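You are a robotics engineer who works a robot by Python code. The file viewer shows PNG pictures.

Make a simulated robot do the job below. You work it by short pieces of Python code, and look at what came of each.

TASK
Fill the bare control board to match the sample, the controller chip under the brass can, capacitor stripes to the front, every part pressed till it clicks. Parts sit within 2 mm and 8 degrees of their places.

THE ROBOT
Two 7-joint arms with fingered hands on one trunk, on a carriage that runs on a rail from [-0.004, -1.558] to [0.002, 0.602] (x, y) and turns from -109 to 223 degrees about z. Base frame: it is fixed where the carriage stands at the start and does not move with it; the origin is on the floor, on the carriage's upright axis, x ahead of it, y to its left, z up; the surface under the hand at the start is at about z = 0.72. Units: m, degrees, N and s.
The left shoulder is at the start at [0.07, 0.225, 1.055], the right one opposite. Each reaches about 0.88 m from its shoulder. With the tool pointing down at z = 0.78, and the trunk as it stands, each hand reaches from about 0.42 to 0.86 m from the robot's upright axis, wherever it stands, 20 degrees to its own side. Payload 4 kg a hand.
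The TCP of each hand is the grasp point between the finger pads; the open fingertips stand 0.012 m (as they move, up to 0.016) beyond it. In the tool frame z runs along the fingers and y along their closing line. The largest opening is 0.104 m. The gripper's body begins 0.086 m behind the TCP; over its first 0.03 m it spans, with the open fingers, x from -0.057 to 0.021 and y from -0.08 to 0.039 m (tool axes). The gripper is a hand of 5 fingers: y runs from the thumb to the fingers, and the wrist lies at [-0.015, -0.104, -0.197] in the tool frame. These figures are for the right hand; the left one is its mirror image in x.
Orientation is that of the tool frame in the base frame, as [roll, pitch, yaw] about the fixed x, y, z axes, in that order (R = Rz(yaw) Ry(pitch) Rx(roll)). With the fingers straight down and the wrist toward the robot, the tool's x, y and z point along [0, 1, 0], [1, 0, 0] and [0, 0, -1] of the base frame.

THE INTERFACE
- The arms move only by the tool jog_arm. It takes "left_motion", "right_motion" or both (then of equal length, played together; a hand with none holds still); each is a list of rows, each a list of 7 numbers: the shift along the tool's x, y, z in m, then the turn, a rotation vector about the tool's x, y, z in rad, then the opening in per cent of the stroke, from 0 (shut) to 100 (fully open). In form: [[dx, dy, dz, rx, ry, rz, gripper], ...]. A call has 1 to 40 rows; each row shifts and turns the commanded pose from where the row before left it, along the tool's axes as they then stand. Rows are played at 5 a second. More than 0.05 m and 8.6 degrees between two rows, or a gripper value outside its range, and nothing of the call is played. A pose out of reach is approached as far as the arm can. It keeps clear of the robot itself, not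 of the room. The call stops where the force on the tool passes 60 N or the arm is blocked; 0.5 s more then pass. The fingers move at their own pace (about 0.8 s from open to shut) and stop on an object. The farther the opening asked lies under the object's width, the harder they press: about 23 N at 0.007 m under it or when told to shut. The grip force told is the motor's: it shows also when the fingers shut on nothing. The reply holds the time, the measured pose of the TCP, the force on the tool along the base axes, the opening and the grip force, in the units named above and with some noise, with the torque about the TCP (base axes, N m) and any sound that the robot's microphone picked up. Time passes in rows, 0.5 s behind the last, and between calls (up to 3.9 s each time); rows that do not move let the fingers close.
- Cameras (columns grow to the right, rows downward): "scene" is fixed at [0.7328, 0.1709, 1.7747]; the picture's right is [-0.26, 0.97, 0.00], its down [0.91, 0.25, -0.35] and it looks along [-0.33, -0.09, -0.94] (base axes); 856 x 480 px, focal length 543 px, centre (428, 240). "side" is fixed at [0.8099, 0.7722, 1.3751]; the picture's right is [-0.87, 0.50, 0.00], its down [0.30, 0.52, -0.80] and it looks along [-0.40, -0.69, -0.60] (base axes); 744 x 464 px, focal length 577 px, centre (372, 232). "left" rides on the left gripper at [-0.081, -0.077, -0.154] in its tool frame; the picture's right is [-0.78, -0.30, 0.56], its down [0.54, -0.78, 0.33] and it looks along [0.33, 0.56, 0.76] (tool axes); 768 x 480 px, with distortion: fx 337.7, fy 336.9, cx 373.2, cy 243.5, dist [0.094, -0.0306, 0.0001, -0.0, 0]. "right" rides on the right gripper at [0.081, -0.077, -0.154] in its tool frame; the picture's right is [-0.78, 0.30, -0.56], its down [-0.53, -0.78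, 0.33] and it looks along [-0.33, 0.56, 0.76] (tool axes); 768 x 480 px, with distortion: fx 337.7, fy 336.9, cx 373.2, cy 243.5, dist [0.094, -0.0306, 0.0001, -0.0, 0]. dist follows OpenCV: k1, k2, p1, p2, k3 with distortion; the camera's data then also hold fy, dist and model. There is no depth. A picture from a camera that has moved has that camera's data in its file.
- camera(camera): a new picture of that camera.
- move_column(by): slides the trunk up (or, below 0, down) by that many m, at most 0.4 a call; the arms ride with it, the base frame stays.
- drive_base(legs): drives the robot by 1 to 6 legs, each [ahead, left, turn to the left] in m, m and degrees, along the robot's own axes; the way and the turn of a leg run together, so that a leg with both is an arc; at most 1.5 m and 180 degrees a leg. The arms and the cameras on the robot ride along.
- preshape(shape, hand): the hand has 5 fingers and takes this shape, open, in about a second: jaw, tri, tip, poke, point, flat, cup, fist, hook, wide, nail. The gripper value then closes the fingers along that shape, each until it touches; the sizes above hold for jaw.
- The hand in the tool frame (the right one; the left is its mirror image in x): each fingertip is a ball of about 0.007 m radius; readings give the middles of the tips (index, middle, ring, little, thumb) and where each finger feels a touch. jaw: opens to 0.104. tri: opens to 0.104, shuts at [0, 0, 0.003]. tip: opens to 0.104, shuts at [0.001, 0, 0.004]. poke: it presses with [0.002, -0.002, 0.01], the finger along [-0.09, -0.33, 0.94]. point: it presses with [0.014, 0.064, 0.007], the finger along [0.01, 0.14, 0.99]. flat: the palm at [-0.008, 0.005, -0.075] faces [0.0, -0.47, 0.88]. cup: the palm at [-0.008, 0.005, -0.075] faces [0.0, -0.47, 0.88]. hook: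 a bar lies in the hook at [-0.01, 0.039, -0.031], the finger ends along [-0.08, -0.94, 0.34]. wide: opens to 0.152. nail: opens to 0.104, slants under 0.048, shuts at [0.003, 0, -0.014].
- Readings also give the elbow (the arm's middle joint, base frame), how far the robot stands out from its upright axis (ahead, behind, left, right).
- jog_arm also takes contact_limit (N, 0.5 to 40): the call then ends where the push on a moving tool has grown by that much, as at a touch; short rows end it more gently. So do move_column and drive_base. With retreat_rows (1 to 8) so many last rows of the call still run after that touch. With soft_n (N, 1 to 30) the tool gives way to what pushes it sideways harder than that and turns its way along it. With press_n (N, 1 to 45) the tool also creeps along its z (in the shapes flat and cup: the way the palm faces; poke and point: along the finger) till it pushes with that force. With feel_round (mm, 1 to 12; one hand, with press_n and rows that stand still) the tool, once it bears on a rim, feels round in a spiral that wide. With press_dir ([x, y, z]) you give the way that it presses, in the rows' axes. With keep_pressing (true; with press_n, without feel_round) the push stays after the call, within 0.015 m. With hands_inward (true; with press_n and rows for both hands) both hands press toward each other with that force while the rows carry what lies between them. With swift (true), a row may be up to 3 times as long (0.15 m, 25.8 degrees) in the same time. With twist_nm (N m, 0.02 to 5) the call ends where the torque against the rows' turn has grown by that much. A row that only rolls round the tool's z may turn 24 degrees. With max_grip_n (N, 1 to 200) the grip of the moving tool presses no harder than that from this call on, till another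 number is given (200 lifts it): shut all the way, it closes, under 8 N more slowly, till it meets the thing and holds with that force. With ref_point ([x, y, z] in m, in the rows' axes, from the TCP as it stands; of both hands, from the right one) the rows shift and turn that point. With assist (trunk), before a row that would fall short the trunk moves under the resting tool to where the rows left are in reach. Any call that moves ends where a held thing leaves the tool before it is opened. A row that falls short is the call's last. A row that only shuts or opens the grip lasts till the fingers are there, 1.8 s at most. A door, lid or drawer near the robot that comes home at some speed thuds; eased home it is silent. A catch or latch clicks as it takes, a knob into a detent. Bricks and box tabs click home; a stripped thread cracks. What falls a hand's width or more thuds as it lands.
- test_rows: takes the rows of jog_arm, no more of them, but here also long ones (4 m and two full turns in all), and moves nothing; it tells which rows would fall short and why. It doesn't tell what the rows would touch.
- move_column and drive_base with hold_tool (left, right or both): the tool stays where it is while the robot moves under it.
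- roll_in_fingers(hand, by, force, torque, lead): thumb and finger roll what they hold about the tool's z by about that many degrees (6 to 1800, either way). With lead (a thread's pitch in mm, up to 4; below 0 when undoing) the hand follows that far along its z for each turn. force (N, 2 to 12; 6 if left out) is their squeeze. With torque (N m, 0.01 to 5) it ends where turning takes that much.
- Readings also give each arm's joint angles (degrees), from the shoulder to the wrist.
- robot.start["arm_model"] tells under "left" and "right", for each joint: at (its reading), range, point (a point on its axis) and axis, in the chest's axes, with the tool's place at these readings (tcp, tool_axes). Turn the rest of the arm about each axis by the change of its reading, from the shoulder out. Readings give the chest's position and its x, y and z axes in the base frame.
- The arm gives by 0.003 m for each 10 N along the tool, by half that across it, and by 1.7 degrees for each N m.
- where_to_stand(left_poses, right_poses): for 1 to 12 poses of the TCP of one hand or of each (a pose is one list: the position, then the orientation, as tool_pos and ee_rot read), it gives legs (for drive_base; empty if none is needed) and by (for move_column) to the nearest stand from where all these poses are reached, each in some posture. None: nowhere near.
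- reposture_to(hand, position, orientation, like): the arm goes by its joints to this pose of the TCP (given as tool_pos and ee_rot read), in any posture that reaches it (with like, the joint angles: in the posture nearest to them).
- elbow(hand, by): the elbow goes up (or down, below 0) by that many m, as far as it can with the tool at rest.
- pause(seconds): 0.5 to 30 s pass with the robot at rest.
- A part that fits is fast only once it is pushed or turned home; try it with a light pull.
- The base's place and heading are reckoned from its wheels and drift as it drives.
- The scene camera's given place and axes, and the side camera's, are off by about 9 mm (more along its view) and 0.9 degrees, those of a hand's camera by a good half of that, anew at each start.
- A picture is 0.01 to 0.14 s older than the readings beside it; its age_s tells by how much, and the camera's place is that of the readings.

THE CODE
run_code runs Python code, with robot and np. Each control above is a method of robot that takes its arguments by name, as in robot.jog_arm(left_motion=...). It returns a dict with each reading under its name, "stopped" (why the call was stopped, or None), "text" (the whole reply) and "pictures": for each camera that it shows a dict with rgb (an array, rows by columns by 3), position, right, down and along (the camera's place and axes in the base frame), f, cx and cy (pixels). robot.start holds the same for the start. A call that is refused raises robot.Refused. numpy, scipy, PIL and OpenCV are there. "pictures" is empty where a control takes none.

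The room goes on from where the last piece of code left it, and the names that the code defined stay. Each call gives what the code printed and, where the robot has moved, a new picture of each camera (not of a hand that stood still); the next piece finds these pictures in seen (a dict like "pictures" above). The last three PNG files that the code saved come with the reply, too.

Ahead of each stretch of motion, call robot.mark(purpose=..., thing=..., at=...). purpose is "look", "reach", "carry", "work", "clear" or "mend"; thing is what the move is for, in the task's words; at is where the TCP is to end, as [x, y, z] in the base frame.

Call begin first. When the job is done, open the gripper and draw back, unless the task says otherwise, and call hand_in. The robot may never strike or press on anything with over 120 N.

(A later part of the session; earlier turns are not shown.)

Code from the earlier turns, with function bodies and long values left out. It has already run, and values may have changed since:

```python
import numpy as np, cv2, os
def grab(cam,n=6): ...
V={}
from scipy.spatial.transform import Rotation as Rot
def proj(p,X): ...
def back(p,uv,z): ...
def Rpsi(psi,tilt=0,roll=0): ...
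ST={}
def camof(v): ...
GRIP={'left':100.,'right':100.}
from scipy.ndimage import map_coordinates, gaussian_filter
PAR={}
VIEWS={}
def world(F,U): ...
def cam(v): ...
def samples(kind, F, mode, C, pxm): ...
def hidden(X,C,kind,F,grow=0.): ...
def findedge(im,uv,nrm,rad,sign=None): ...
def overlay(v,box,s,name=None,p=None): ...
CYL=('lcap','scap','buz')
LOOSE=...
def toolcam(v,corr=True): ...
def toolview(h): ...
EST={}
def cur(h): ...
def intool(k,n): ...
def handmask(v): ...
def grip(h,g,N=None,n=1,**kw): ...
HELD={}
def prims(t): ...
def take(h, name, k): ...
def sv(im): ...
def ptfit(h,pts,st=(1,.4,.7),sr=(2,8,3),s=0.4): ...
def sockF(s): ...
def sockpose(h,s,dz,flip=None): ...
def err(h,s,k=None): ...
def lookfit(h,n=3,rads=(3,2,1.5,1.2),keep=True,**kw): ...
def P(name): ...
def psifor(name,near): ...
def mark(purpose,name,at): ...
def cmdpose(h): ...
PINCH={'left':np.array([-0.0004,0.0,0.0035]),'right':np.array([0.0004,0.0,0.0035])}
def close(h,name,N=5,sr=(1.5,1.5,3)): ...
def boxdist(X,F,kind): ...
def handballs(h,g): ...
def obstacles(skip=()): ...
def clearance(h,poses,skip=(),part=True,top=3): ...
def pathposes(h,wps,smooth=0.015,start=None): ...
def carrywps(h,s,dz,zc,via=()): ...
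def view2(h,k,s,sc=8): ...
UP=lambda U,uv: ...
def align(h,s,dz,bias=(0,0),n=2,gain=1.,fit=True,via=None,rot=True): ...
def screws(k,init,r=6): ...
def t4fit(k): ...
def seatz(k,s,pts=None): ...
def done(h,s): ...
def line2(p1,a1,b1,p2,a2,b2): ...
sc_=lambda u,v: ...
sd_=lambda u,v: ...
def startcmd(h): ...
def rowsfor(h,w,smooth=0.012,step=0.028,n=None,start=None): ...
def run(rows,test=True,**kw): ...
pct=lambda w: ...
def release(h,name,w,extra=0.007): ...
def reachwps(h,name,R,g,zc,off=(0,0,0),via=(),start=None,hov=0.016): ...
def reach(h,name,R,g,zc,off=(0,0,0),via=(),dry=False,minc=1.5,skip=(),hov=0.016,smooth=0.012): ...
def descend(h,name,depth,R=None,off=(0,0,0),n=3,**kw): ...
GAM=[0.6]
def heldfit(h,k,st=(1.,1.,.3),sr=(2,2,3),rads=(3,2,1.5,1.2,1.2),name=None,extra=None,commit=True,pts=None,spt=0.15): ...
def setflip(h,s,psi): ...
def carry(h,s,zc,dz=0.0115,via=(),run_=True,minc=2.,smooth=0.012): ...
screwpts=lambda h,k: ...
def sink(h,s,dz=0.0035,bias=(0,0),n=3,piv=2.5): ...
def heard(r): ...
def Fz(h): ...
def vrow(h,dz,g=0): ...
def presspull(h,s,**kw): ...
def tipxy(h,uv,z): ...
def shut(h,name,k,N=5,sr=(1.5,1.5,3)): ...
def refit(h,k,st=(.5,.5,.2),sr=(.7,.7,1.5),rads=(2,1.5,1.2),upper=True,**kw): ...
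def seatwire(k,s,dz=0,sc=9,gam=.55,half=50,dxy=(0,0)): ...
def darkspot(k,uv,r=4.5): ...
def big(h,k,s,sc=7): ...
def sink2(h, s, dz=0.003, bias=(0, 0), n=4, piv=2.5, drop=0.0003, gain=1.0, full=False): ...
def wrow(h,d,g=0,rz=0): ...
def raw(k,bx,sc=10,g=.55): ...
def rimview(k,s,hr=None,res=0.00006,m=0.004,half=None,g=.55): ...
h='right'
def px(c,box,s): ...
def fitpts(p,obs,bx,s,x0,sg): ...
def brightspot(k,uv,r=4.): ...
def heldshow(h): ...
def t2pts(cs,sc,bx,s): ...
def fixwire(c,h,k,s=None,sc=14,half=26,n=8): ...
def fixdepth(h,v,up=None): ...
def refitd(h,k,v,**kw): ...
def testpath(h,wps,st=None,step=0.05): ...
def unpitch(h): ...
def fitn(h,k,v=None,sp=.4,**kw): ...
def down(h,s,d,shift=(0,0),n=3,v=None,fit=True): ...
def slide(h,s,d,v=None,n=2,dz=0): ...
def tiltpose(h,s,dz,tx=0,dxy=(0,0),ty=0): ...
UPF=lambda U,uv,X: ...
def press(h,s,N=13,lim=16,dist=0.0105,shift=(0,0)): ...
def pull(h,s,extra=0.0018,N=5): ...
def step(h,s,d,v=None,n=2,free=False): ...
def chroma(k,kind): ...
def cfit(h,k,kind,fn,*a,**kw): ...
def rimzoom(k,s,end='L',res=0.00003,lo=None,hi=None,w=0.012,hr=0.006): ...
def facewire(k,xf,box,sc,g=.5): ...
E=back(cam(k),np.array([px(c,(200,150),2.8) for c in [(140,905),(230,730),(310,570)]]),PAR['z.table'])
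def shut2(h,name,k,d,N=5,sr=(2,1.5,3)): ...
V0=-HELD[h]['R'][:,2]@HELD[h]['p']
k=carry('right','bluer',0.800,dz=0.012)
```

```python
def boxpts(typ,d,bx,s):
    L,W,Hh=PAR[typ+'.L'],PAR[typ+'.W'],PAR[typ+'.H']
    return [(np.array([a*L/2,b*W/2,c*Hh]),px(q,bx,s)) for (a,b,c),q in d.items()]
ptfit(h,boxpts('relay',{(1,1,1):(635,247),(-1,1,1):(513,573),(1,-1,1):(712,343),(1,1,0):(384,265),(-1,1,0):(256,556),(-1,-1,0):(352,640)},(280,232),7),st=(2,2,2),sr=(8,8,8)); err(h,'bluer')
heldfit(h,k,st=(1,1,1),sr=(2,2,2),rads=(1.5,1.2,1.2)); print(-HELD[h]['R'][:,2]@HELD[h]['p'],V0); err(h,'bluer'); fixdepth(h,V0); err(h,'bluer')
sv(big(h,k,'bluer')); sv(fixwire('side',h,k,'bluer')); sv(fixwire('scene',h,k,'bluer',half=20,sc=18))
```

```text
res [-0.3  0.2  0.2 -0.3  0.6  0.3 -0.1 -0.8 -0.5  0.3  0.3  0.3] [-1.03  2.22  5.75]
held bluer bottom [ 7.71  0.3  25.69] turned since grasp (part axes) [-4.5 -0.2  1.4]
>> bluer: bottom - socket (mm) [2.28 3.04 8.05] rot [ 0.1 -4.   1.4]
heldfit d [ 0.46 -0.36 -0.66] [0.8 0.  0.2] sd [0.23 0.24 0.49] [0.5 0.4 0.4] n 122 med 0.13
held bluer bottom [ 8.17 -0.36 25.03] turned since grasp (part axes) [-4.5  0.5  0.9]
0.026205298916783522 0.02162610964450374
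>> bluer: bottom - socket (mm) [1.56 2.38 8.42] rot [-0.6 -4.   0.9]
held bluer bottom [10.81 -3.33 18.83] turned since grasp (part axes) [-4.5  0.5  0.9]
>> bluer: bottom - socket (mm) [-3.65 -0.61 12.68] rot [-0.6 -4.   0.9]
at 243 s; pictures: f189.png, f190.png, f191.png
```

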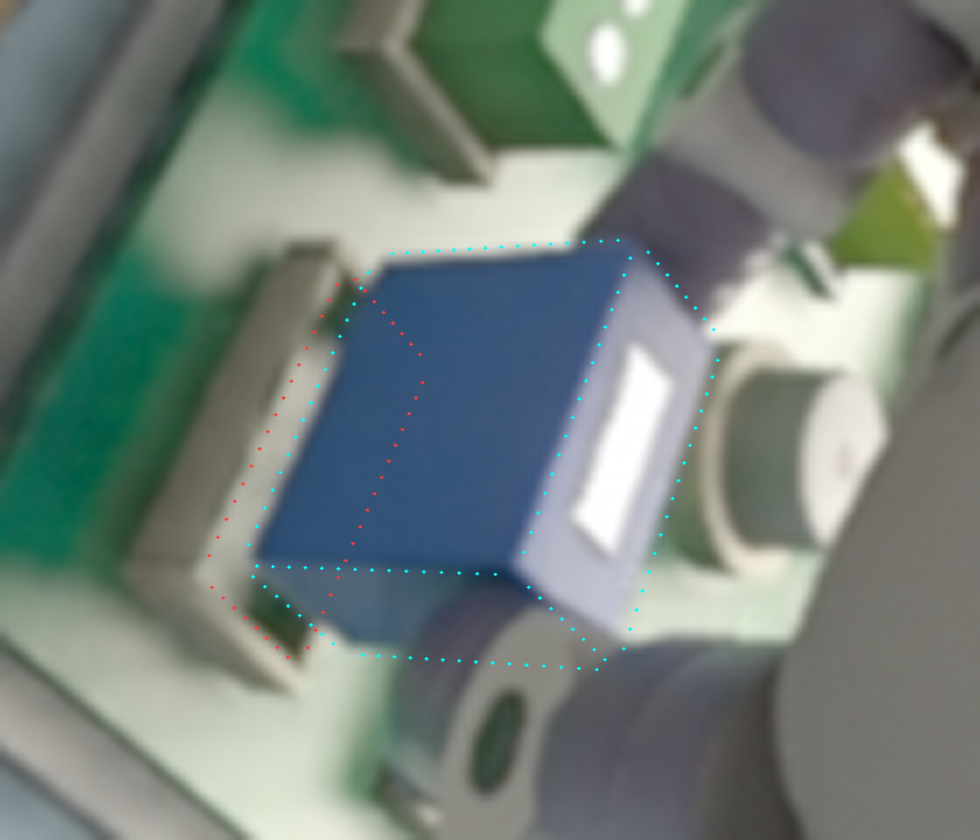

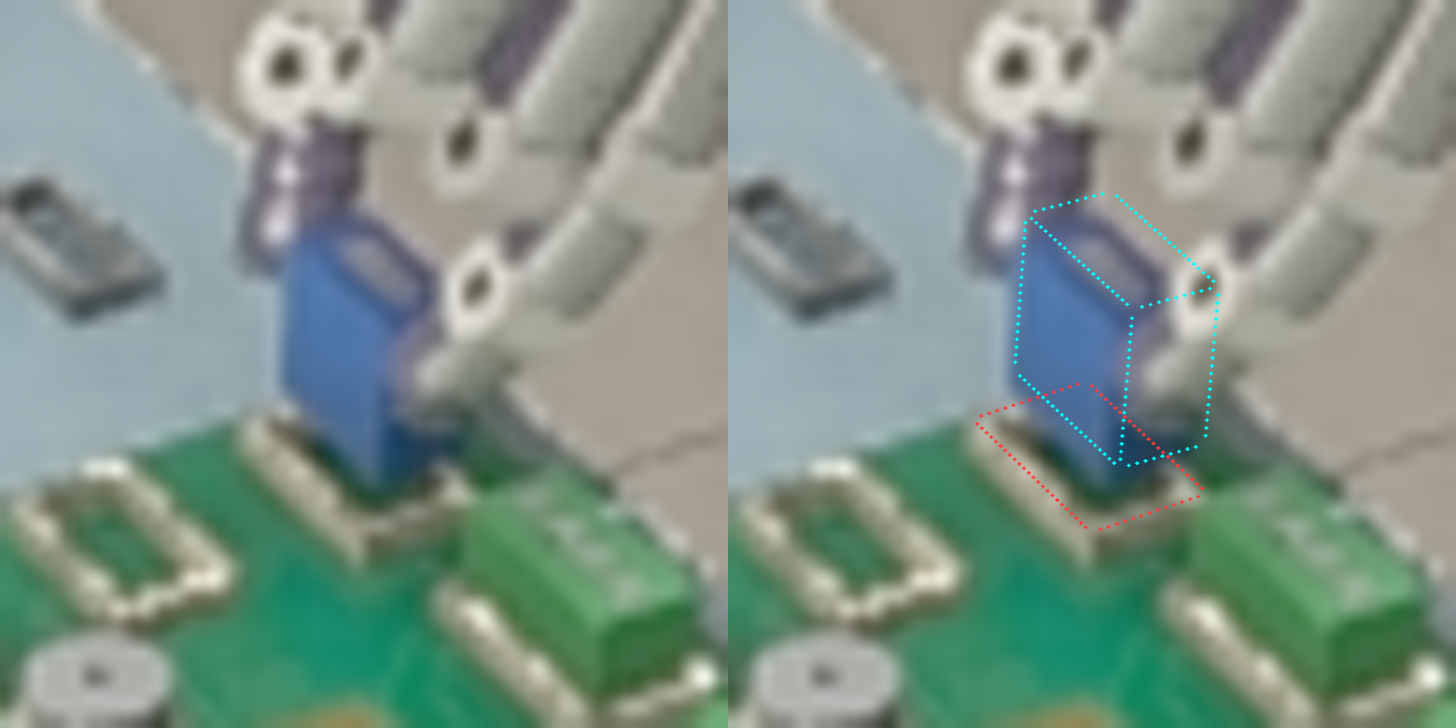

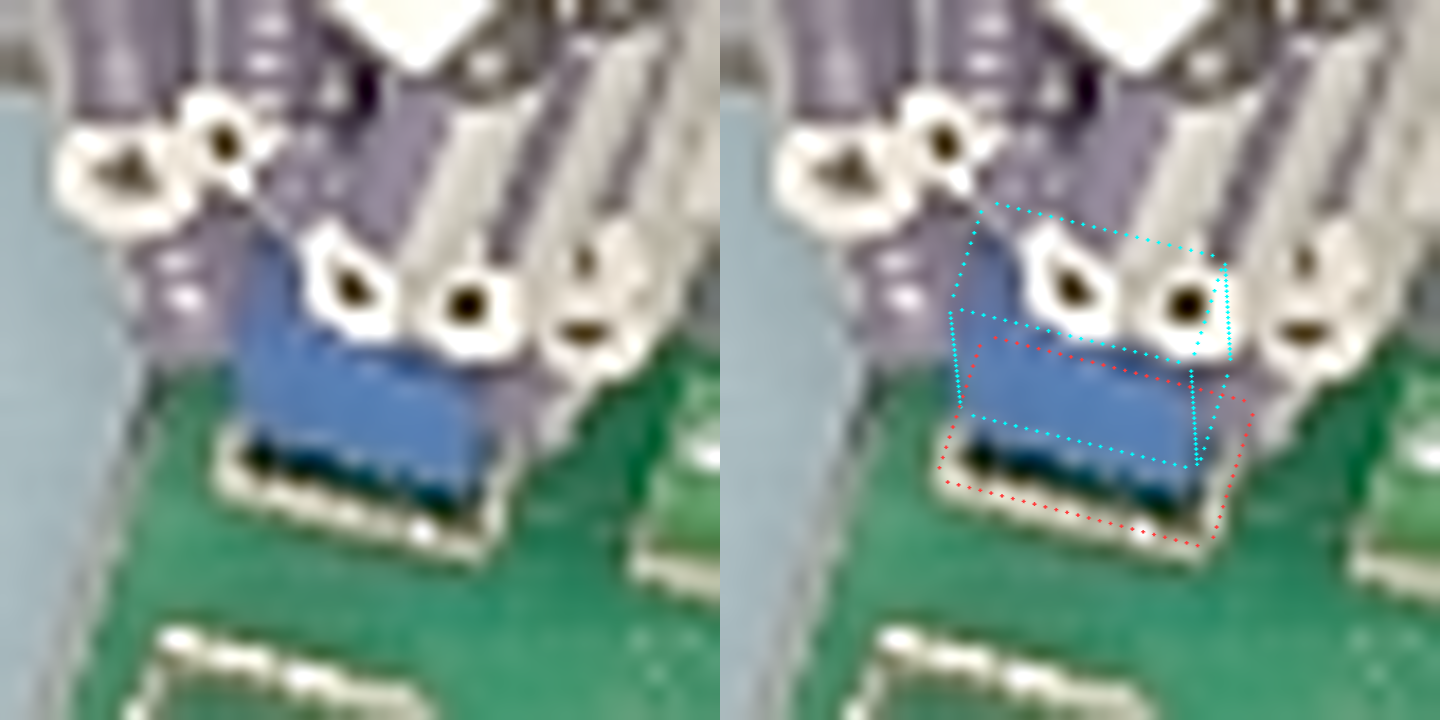

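```python
def fixedviews(n=8):
    return {c:(grab(c,n),cam([v for v in VIEWS if camof(v)==c][-1])) for c in ('scene','side')}
def occl(X,C,B):
    d=C-X; Ln=np.linalg.norm(d,axis=1,keepdims=True); d=d/Ln; o=np.zeros(len(X),bool)
    for b in B:
        w=b[:3]-X; tt=np.clip((w*d).sum(1),0,None); o|=np.linalg.norm(w-tt[:,None]*d,axis=1)<b[3]+0.002
    return o
def depthfit(h,k,s,FV=None,prior=None,sp=2.):
    FV=FV or fixedviews(); H=HELD[h]; t,R=toolcam(k); c=toolview(h)['position']; mid=H['p']+H['R']@np.array([0,0,0.012]); d=(mid-c)/np.linalg.norm(mid-c)
    B=handballs(h,ST[h+'_gripper_width']+0.003); B=np.c_[t+B[:,:3]@R.T,B[:,3]]; tot=0
    for it,rad in enumerate((2,1.5,1.2,1.2)):
        out={}; num=den=0
        for cn,(g,p) in FV.items():
            im=gaussian_filter(255*(g['f32']/255)**GAM[0],(.5,.5,0)); a=t+R@H['p']; b=R@H['R']; C=b.T@(p['position']-a); n_=d_=0; cnt=0
            for kind,F,mode in prims(H['typ']):
                U,T=samples(kind,F,mode,C,0.0012); X=world(F,U)@b.T+a; uv=proj(p,X); tg=proj(p,world(F,U+1e-3*T)@b.T+a)-uv; tg/=np.linalg.norm(tg,axis=1,keepdims=True); nr=np.c_[tg[:,1],-tg[:,0]]
                ok=~occl(X,p['position'],B)&(X[:,2]>PAR['z.board']+0.0065)
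                off,G=findedge(im,uv,nr,rad); ok&=G>4; J=((proj(p,X+R@d*1e-3)-uv)*nr).sum(1); w=ok*np.minimum(1,G/13)**2/(1+(off/(.4*rad))**2)
                n_+=(w*J*off).sum(); d_+=(w*J*J).sum(); cnt+=ok.sum()
            out[cn]=(round(n_/max(d_,1e-6),2),round(d_,1),int(cnt)); num+=n_; den+=d_
        stp=num/(den+0.2); H['p']=H['p']+d*stp/1000; tot+=stp
    print('depth moved',round(tot,2),out,'V',round(-H['R'][:,2]@H['p']*1000,2)); return -H['R'][:,2]@H['p']
fixdepth(h,0.0232); FV=fixedviews(); V1=depthfit(h,k,'bluer',FV); err(h,'bluer')
sv(fixwire('side',h,k,'bluer')); sv(fixwire('scene',h,k,'bluer',half=20,sc=18))
```

```text
held bluer bottom [ 9.91 -2.31 20.96] turned since grasp (part axes) [-4.5  0.5  0.9]
depth moved 0.82 {'scene': (np.float64(-0.19), np.float64(1.9), 19), 'side': (np.float64(0.16), np.float64(4.7), 35)} V 23.71
>> bluer: bottom - socket (mm) [-1.27  0.75 10.74] rot [-0.6 -4.   0.9]
at 243 s; pictures: f192.png, f193.png
```

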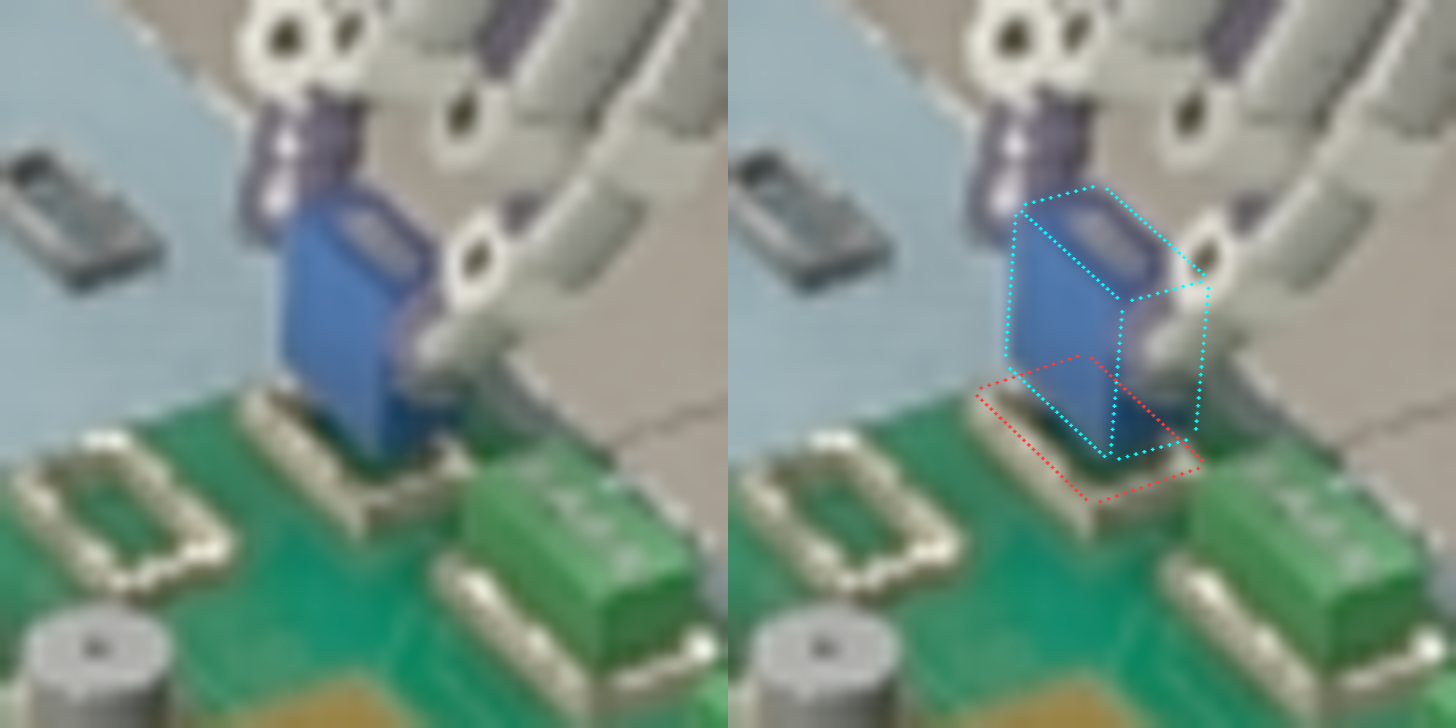

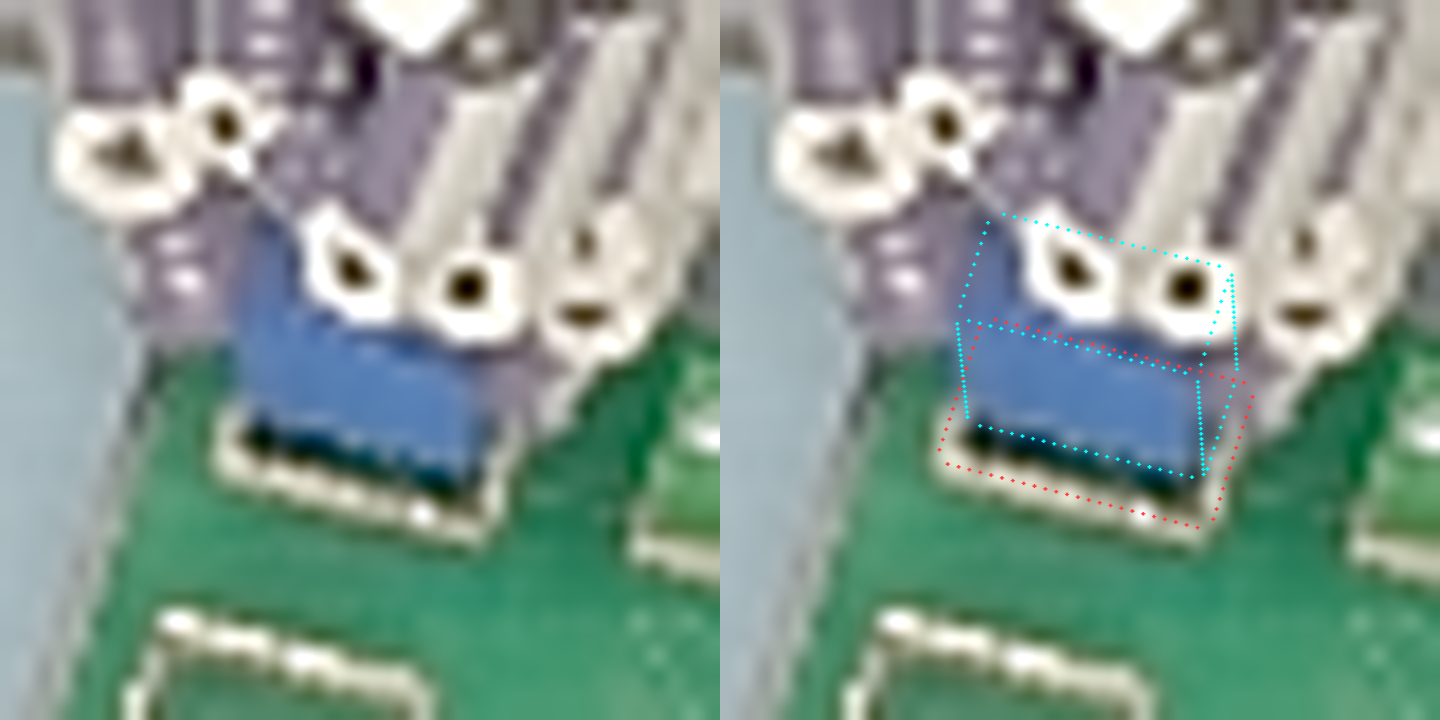

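```python
def jointfit(h,k,s=None,FV=None,st=(1,1,1),sr=(3,3,3),rads=(2,1.5,1.2,1.2),kind=None,zmin=0.0068,wf=1.,sd0=0.3):
    FV=FV or fixedviews(); H=HELD[h]; t,R=toolcam(k); piv=np.array([0,0,0.0035]); p0,R0=H['p'],H['R']; PR=prims(H['typ']); Hh=PR[-1][1][2]+PR[-1][1][6]
    B=handballs(h,ST[h+'_gripper_width']+0.003); B=np.c_[t+B[:,:3]@R.T,B[:,3]]; M=handmask(k)
    sg=np.r_[np.array(st)/1000,np.radians(sr),sd0/1000]; x=np.zeros(7)
    def pose(x): dR=Rot.from_rotvec(x[3:6]).as_matrix(); return t+R@(piv+dR@(p0-piv)+x[:3]),R@dR@R0
    ims={'h':(gaussian_filter(chroma(k,kind) if kind else 255*(V[k]['f32']/255)**GAM[0],(.6,.6,0)),cam(k))}
    for cn,(g,p) in FV.items(): ims[cn]=(gaussian_filter(255*(g['f32']/255)**GAM[0],(.5,.5,0)),p)
    for rad in rads:
        a,b=pose(x); D=[]
        for cn,(im,p) in ims.items():
            C=b.T@(p['position']-a)
            for i,(kd,F,mode) in enumerate(PR):
                U,T=samples(kd,F,mode,C,0.0004 if cn=='h' else 0.0008); X=world(F,U); cen=np.array([0,0,Hh/2]); S=(X-cen)/np.array([F[4]/2,F[5]/2,Hh/2])*(cn=='h')
                Xw=(X-S*x[6])@b.T+a; uv=proj(p,Xw); tg=proj(p,(world(F,U+1e-3*T)-S*x[6])@b.T+a)-uv; tg/=np.linalg.norm(tg,axis=1,keepdims=True); nr=np.c_[tg[:,1],-tg[:,0]]
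                ok=(M[uv[:,1].astype(int),uv[:,0].astype(int)]==0) if cn=='h' else ~occl(Xw,p['position'],B)
                ok&=Xw[:,2]>PAR['z.board']+zmin
                for j,(k2_,F2,_) in enumerate(PR):
                    if j!=i: ok&=~hidden(X,C,k2_,F2,-.0003)
                off,G=findedge(im,uv,nr,rad); ok&=G>3
                D.append((cn,p,X[ok],S[ok],(uv+nr*off[:,None])[ok],nr[ok],np.minimum(1,G[ok]/13)*(1 if cn=='h' else wf)))
        W=np.concatenate([d[6] for d in D])
        def rr(x):
            a,b=pose(x); return np.concatenate([((proj(p,(X-S*x[6])@b.T+a)-Q)*N).sum(1) for cn,p,X,S,Q,N,_ in D])
        for it in range(3):
            r=rr(x); J=np.stack([(rr(x+1e-6*np.eye(7)[i])-r)/1e-6 for i in range(7)],1); w=W**2/0.7**2/(1+(r/(0.3*rad))**2)
            Hs=J.T@(J*w[:,None])+np.diag(1/sg**2); x=x-np.linalg.solve(Hs,J.T@(w*r)+x/sg**2)
    sd=np.sqrt(np.diag(np.linalg.inv(Hs))); a,b=pose(x); H['p'],H['R']=R.T@(a-t),R.T@b
    tags=np.concatenate([[d[0]]*len(d[6]) for d in D])
    print('joint d',np.round(x[:3]*1000,2),np.round(np.degrees(x[3:6]),1),'shrink',round(x[6]*1000,2),'sd',np.round(sd[:3]*1000,2),np.round(np.degrees(sd[3:6]),1),{c:(int((tags==c).sum()),float(np.round(np.median(np.abs(r[tags==c])),2))) for c in ims if (tags==c).any()},'V',round(-H['R'][:,2]@H['p']*1000,2))
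    if s: err(h,s,k)
def tri3(h,k,s):
    a=big(h,k,s,sc=5); b=fixwire('side',h,k,s,sc=12,half=25); c=fixwire('scene',h,k,s,half=15,sc=20)
    return np.hstack([a,b[:,600:],c[:,600:]])
jointfit(h,k,'bluer',FV); sv(tri3(h,k,'bluer'))
```

```text
joint d [0.01 0.07 0.04] [ 0.5 -0.3  0.3] shrink 0.18 sd [0.1  0.13 0.2 ] [0.4 0.4 0.3] {'h': (123, 0.13), 'scene': (29, 0.18), 'side': (53, 0.18)} V 23.76
>> bluer: bottom - socket (mm) [-1.18  0.71 10.71] rot [-0.9 -4.3  0.4]
at 243 s; pictures: f194.png
```

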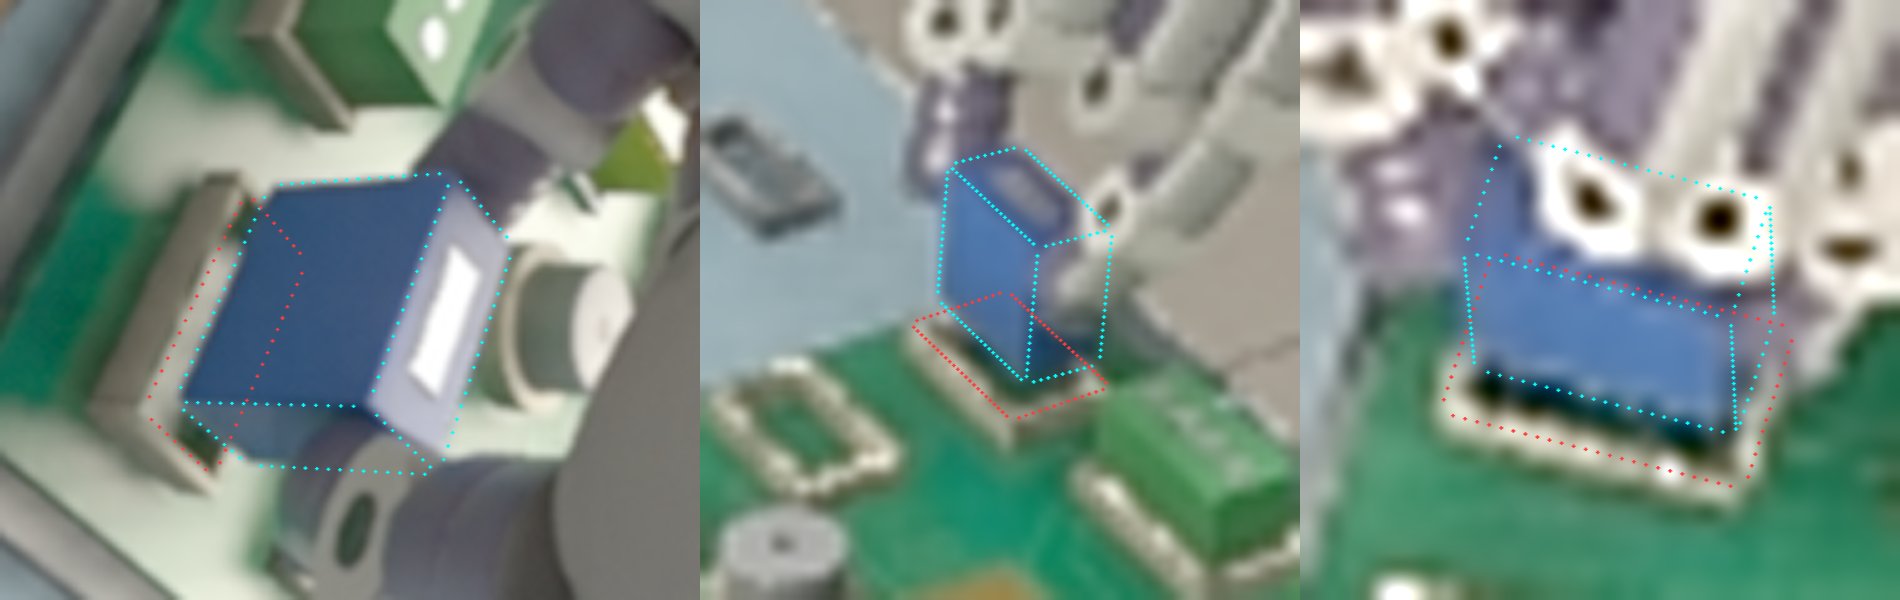

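```python
def align2(h,s,dz,gain=0.9,via=0.002,n=2,bias=(0,0),rot=True,**kw):
    t,R0=cur(h); p,R=sockpose(h,s,dz)
    if not rot: R=R0; p=sockF(s)[:3]+[0,0,dz]-R@HELD[h]['p']
    b0=t+R0@HELD[h]['p']; e=b0[:2]-sockF(s)[:2]; p[:2]+=(1-gain)*e+np.array(bias)/1000
    mark('carry',HELD[h]['name'],p)
    up=max(0,min(via,t[2]-p[2]))
    rows=rowsfor(h,[(p+[0,0,up],R,0)],0,n=max(1,n-1))+[[float(x) for x in R.T@np.array([0,0,-up])]+[0,0,0,0]]+[[0]*7]*2
    run({h:rows},test=False); k=lookfit(h,keep=False); a=dict(st=(.7,.7,.7),sr=(2,2,2 if HELD[h]['typ'] not in CYL else .01),rads=(2.5,1.5,1.2,1.2)); a.update(kw); jointfit(h,k,s,**a); sv(tri3(h,k,s)); return k
k=align2('right','bluer',0.0075)
```

```text
t 243.7 | right pos [0.3234, -0.0299, 0.7729] rot [178.8, 23.2, 179.3] F [-0.23, -0.11, -0.36] w 0.0195 gf 4.8 tips [0.0002, 0.0165, 0.0039] [0.0003, -0.0216, 0.0033] touch [[-0.0003, 0.0131, 0.0053], None, None, None, [-0.0002, -0.0146, 0.0029]] || right joints allow a turn about the tool's z of: [180.0, -40.0]
right68 tcp [324.6 -28.  772.1] eul [178.85  23.33 179.28] | corr [-0.6  0.6  0.1] reading-true [-1.2 -1.9  0.8] n 1128 med 0.29
joint d [-0.15  0.13  0.64] [0.6 0.  0.2] shrink 0.04 sd [0.11 0.14 0.22] [0.4 0.4 0.4] {'h': (117, 0.17), 'scene': (34, 0.69), 'side': (53, 0.23)} V 24.28
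>> bluer: bottom - socket (mm) [ 0.18 -0.52  7.02] rot [-0.5  0.1 -0.4]
at 244 s; pictures: scene, right, side, f195.png
```

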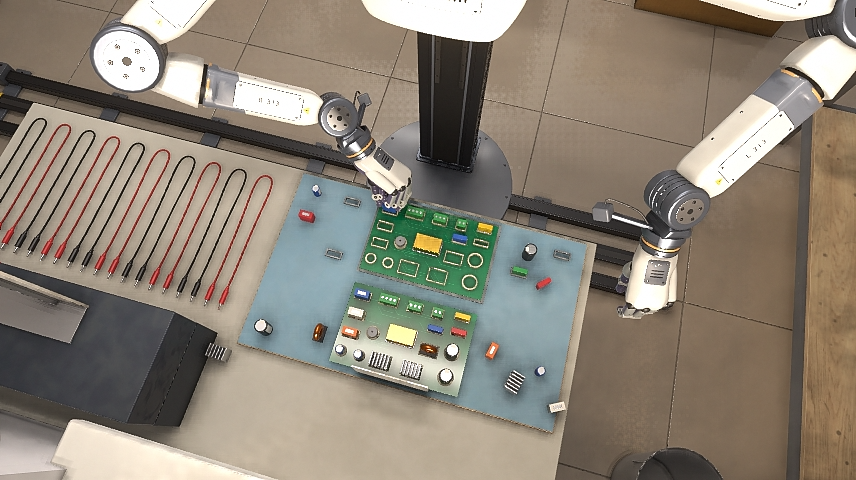

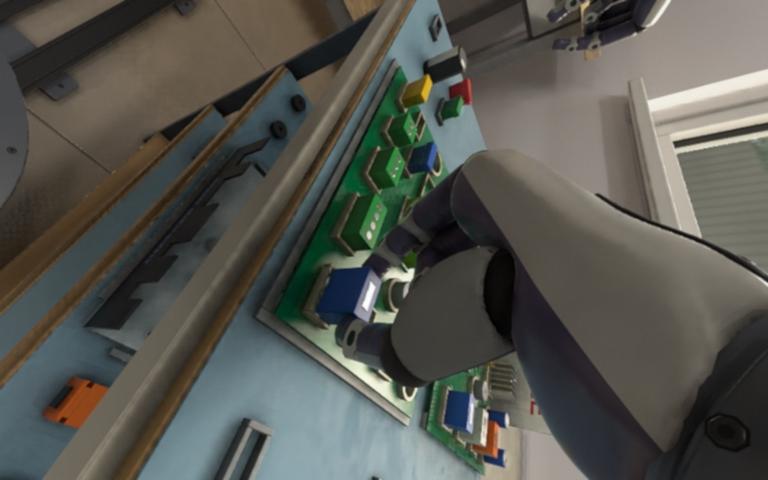

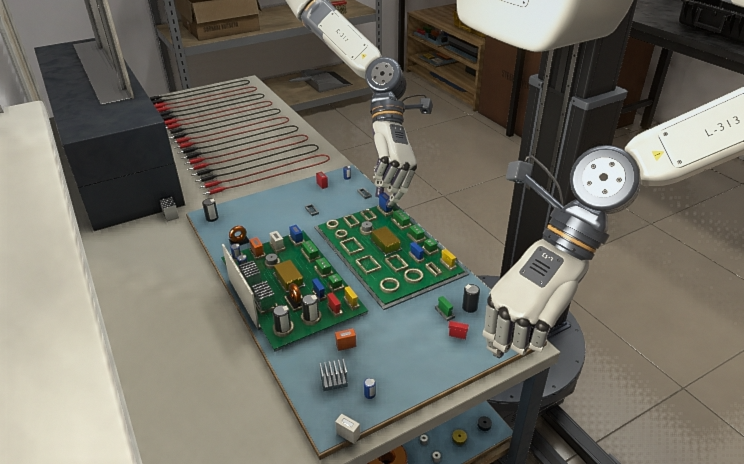

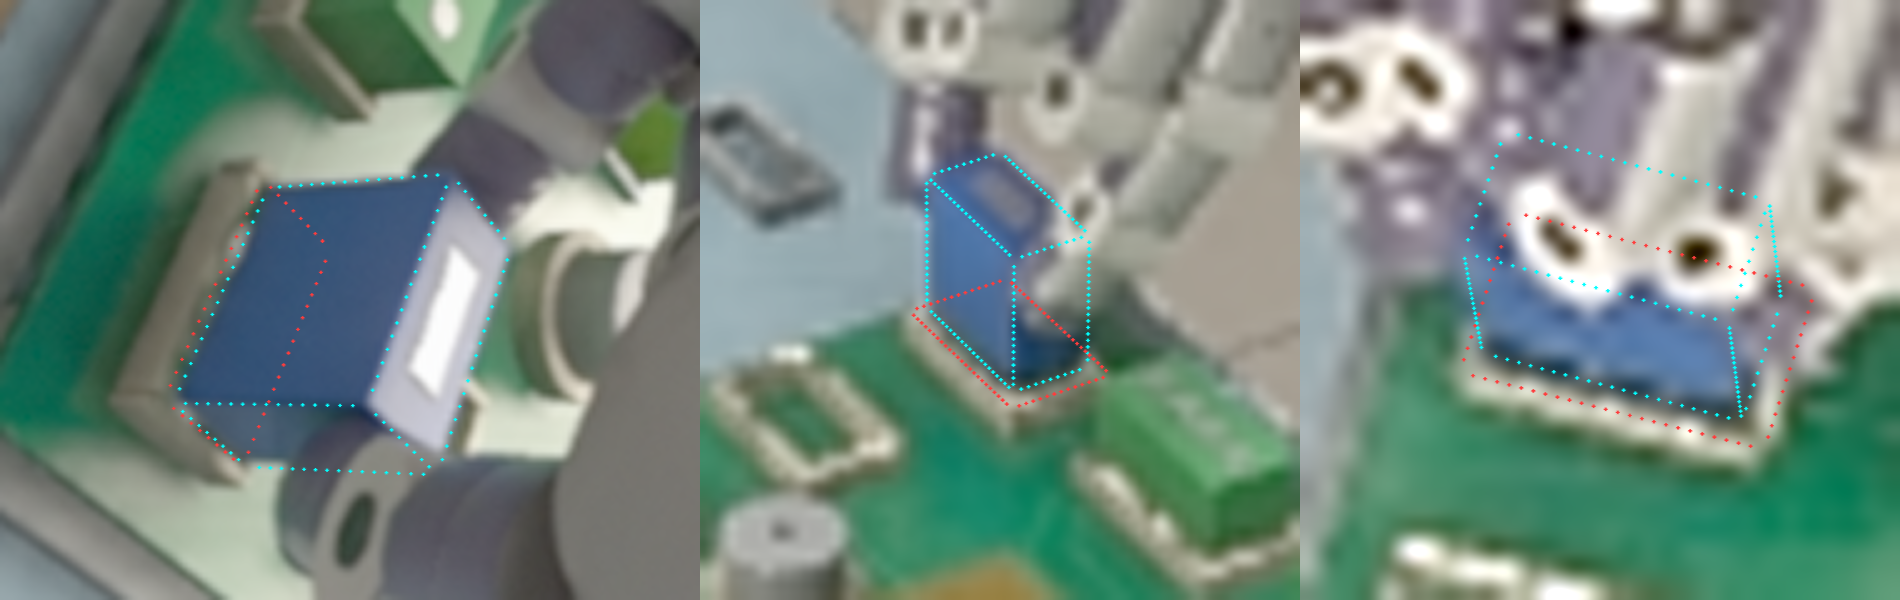

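```python
def sink3(h,s,shift,d,n=3,piv=3,**kw):
    mark('work',HELD[h]['name'],cur(h)[0]+np.r_[shift,-d]/1000)
    run({h:[wrow(h,(shift[0],shift[1],-0.2),rz=kw.pop('rz',0))]+[wrow(h,(0,0,-(d-.2)/n))]*n+[[0]*7]*3},test=False); k=lookfit(h,keep=False)
    a=dict(st=(.5,.5,.5),sr=(1.5,piv,1.5 if HELD[h]['typ'] not in CYL else .01),rads=(2.5,1.5,1.2,1.2),zmin=0.008); a.update(kw); jointfit(h,k,s,**a); sv(tri3(h,k,s)); return k
k=sink3('right','bluer',(0,0.55),3.6)
```

```text
t 245.2 | right pos [0.3242, -0.0299, 0.7682] rot [178.8, 23.2, 179.3] F [0.05, 0.1, -0.18] w 0.0195 gf 4.8 tips [0.0002, 0.0165, 0.0039] [0.0003, -0.0216, 0.0033] touch [[0.0004, 0.0129, 0.0042], None, None, None, [-0.0001, -0.0145, 0.0032]] || right joints allow a turn about the tool's z of: [180.0, -40.0]
right69 tcp [324.5 -27.6 769. ] eul [178.87  23.33 179.25] | corr [-0.2  0.9 -0.3] reading-true [-0.3 -2.3 -0.8] n 1076 med 0.3
joint d [-0.08  0.07  0.01] [-0.  -0.6 -0.2] shrink 0.07 sd [0.15 0.23 0.26] [0.8 0.8 0.5] {'h': (76, 0.1), 'scene': (18, 0.59), 'side': (29, 0.21)} V 24.28
>> bluer: bottom - socket (mm) [ 0.43 -0.11  3.9 ] rot [-0.5 -0.5 -0.3]
at 245 s; pictures: scene, right, side, f196.png
```

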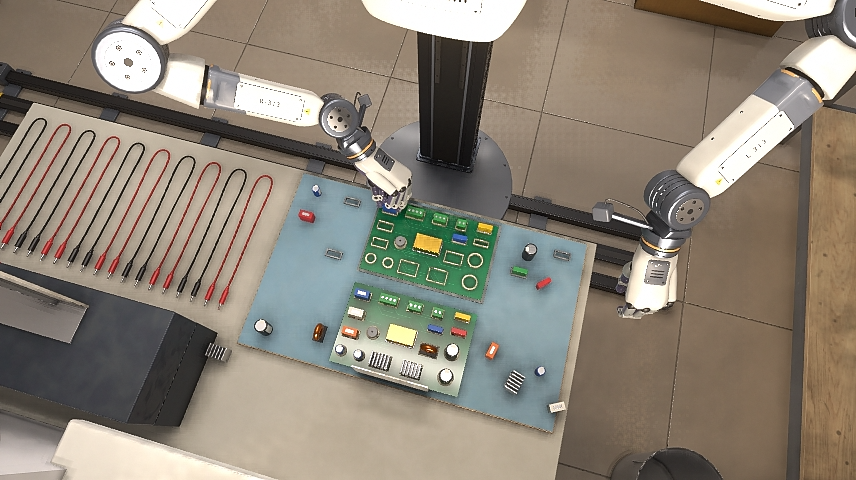

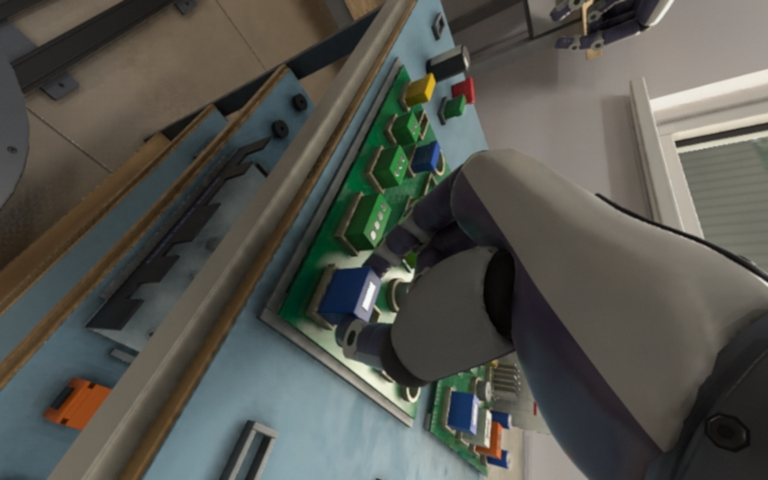

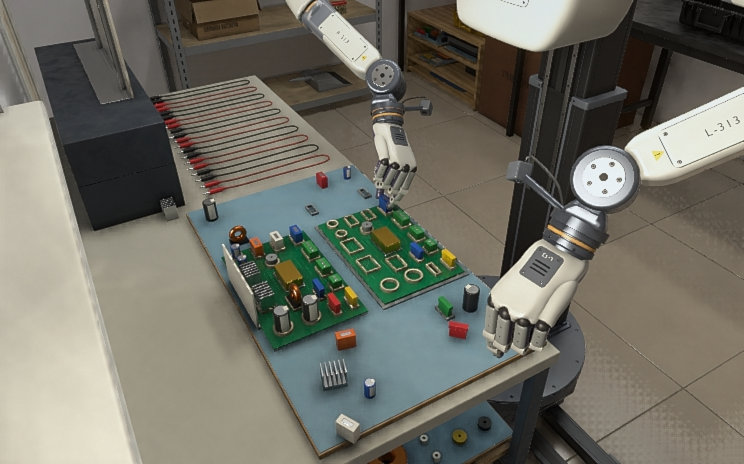

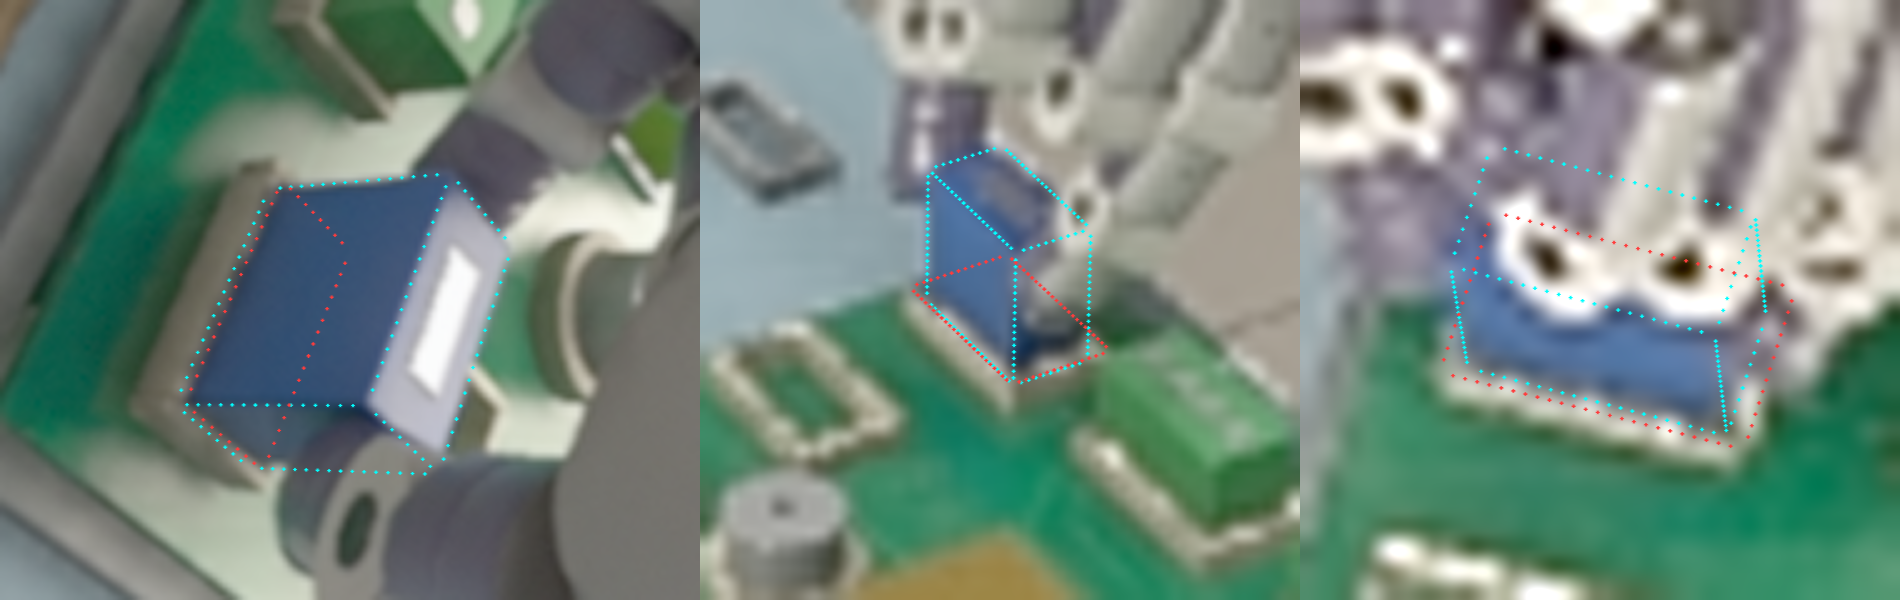

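```python
import inspect
print(PINCH,CYL,LOOSE)
k=EST['right']; sv(tri3('right',k,'bluer'))
```

```text
{'left': array([-0.0004,  0.    ,  0.0035]), 'right': array([0.    , 0.    , 0.0035])} ('lcap', 'scap', 'buz') {'white': ('relay', 70, 212, -59, 'z.mat'), 'hsL': ('hs', 240, 262, -13, 'z.mat'), 'scL': ('scap', 153, 324, 0, 'z.mat'), 'orange': ('relay', 347, 353, -13, 'z.mat'), 'chip': ('chip', 158, 442, 90, 'z.mat'), 't4': ('t4', 93, 604, 57, 'z.mat'), 'red': ('fuse', 208, 666, -43, 'z.mat'), 'lcapL': ('lcap', 288, 791, 0, 'z.mat'), 'greenf': ('fuse', 311, 691, 90, 'z.mat'), 't3': ('t3', 239, 89, 62, 'z.table'), 'tor': ('tor', 1003, 243, 0, 'z.mat'), 'lcapR': ('lcap', 1238, 211, 0, 'z.mat'), 'buz': ('buz', 1203, 340, 0, 'z.mat'), 'can': ('can', 1083, 481, -4, 'z.mat'), 'yellow': ('fuse', 1193, 626, 90, 'z.mat'), 'redr': ('relay', 1226, 697, 90, 'z.mat'), 'scR': ('scap', 1225, 821, 0, 'z.mat'), 'bluef': ('fuse', 1381, 293, -55, 'z.table'), 'bluer': ('relay', 1385, 195, 90, 'z.table'), 'hsR': ('hs', 1365, 72, 90, 'z.table'), 't2': ('t2', 1234, 93, 72, 'z.table'), 'chip2': ('chip', 0, 0, 86.3, 'z.mat')}
at 245 s; pictures: f197.png
```

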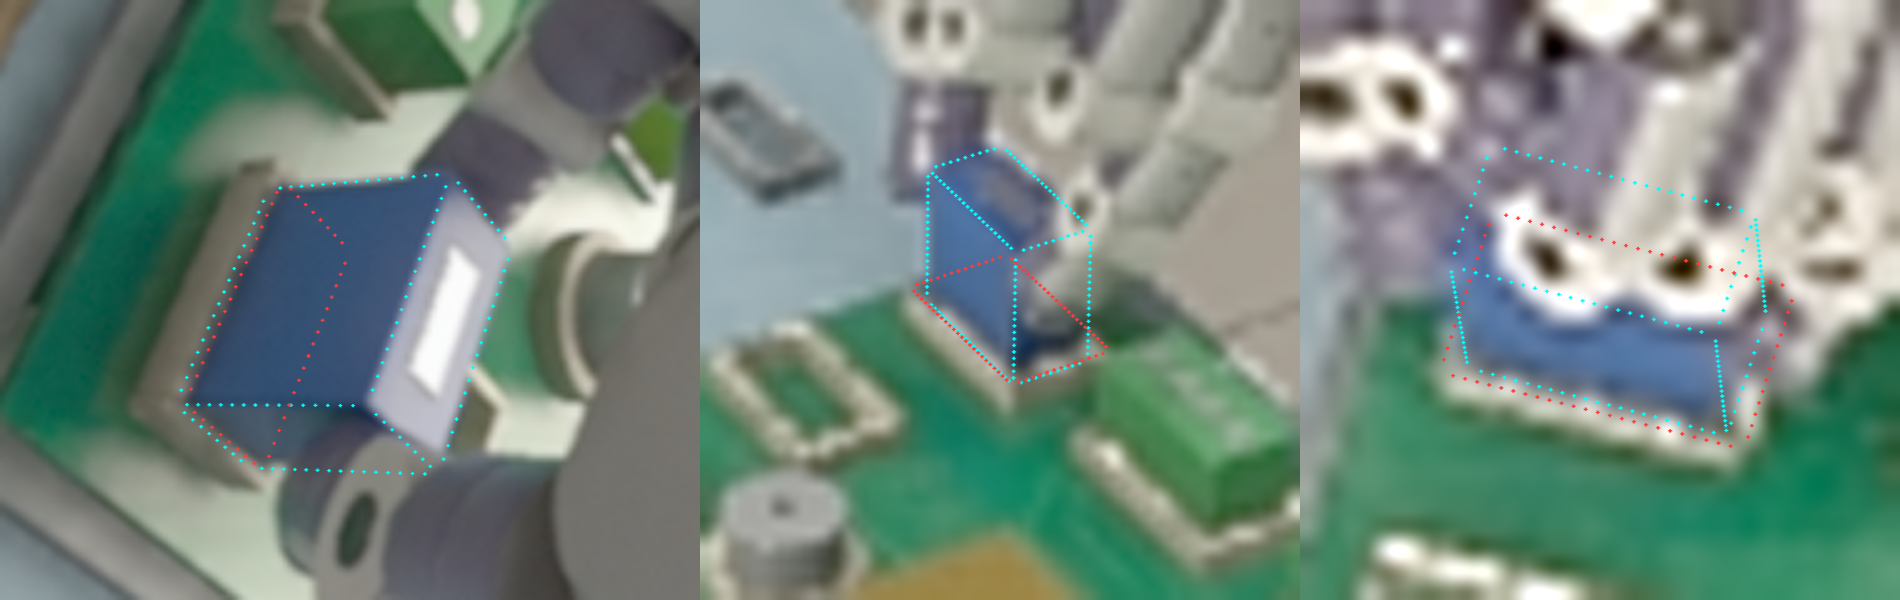

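```python
k,ok=presspull('right','bluer',dist=0.0105,N=12); print(ok)
```

```text
t 247.2 | right pos [0.324, -0.0269, 0.7624] rot [178.7, 23.8, 179.2] F [-1.0, -3.0, 13.6] w 0.0184 gf 11.8 tips [0.0002, 0.0173, 0.004] [-0.0022, -0.0202, 0.0027] touch [[0.0007, 0.011, 0.0037], None, None, None, [-0.0014, -0.0157, 0.0031]] || right joints allow a turn about the tool's z of: [180.0, -40.0] || heard: snap
t 248.3 | right pos [0.3242, -0.028, 0.766] rot [178.7, 23.4, 179.1] F [-0.16, -0.21, 1.94] w 0.0194 gf 4.9 tips [-0.0003, 0.0168, 0.0049] [-0.0006, -0.0207, 0.003] touch [[-0.0001, 0.0116, 0.0048], None, None, None, [-0.0011, -0.0162, 0.0028]] || right joints allow a turn about the tool's z of: [180.0, -40.0]
right70 tcp [324.7 -27.1 764.9] eul [178.78  23.4  179.3 ] | corr [-0.1  1.  -0.6] reading-true [-0.5 -0.9  1.1] n 1024 med 0.28
True
at 248 s; pictures: scene, right, side, f198.png
```

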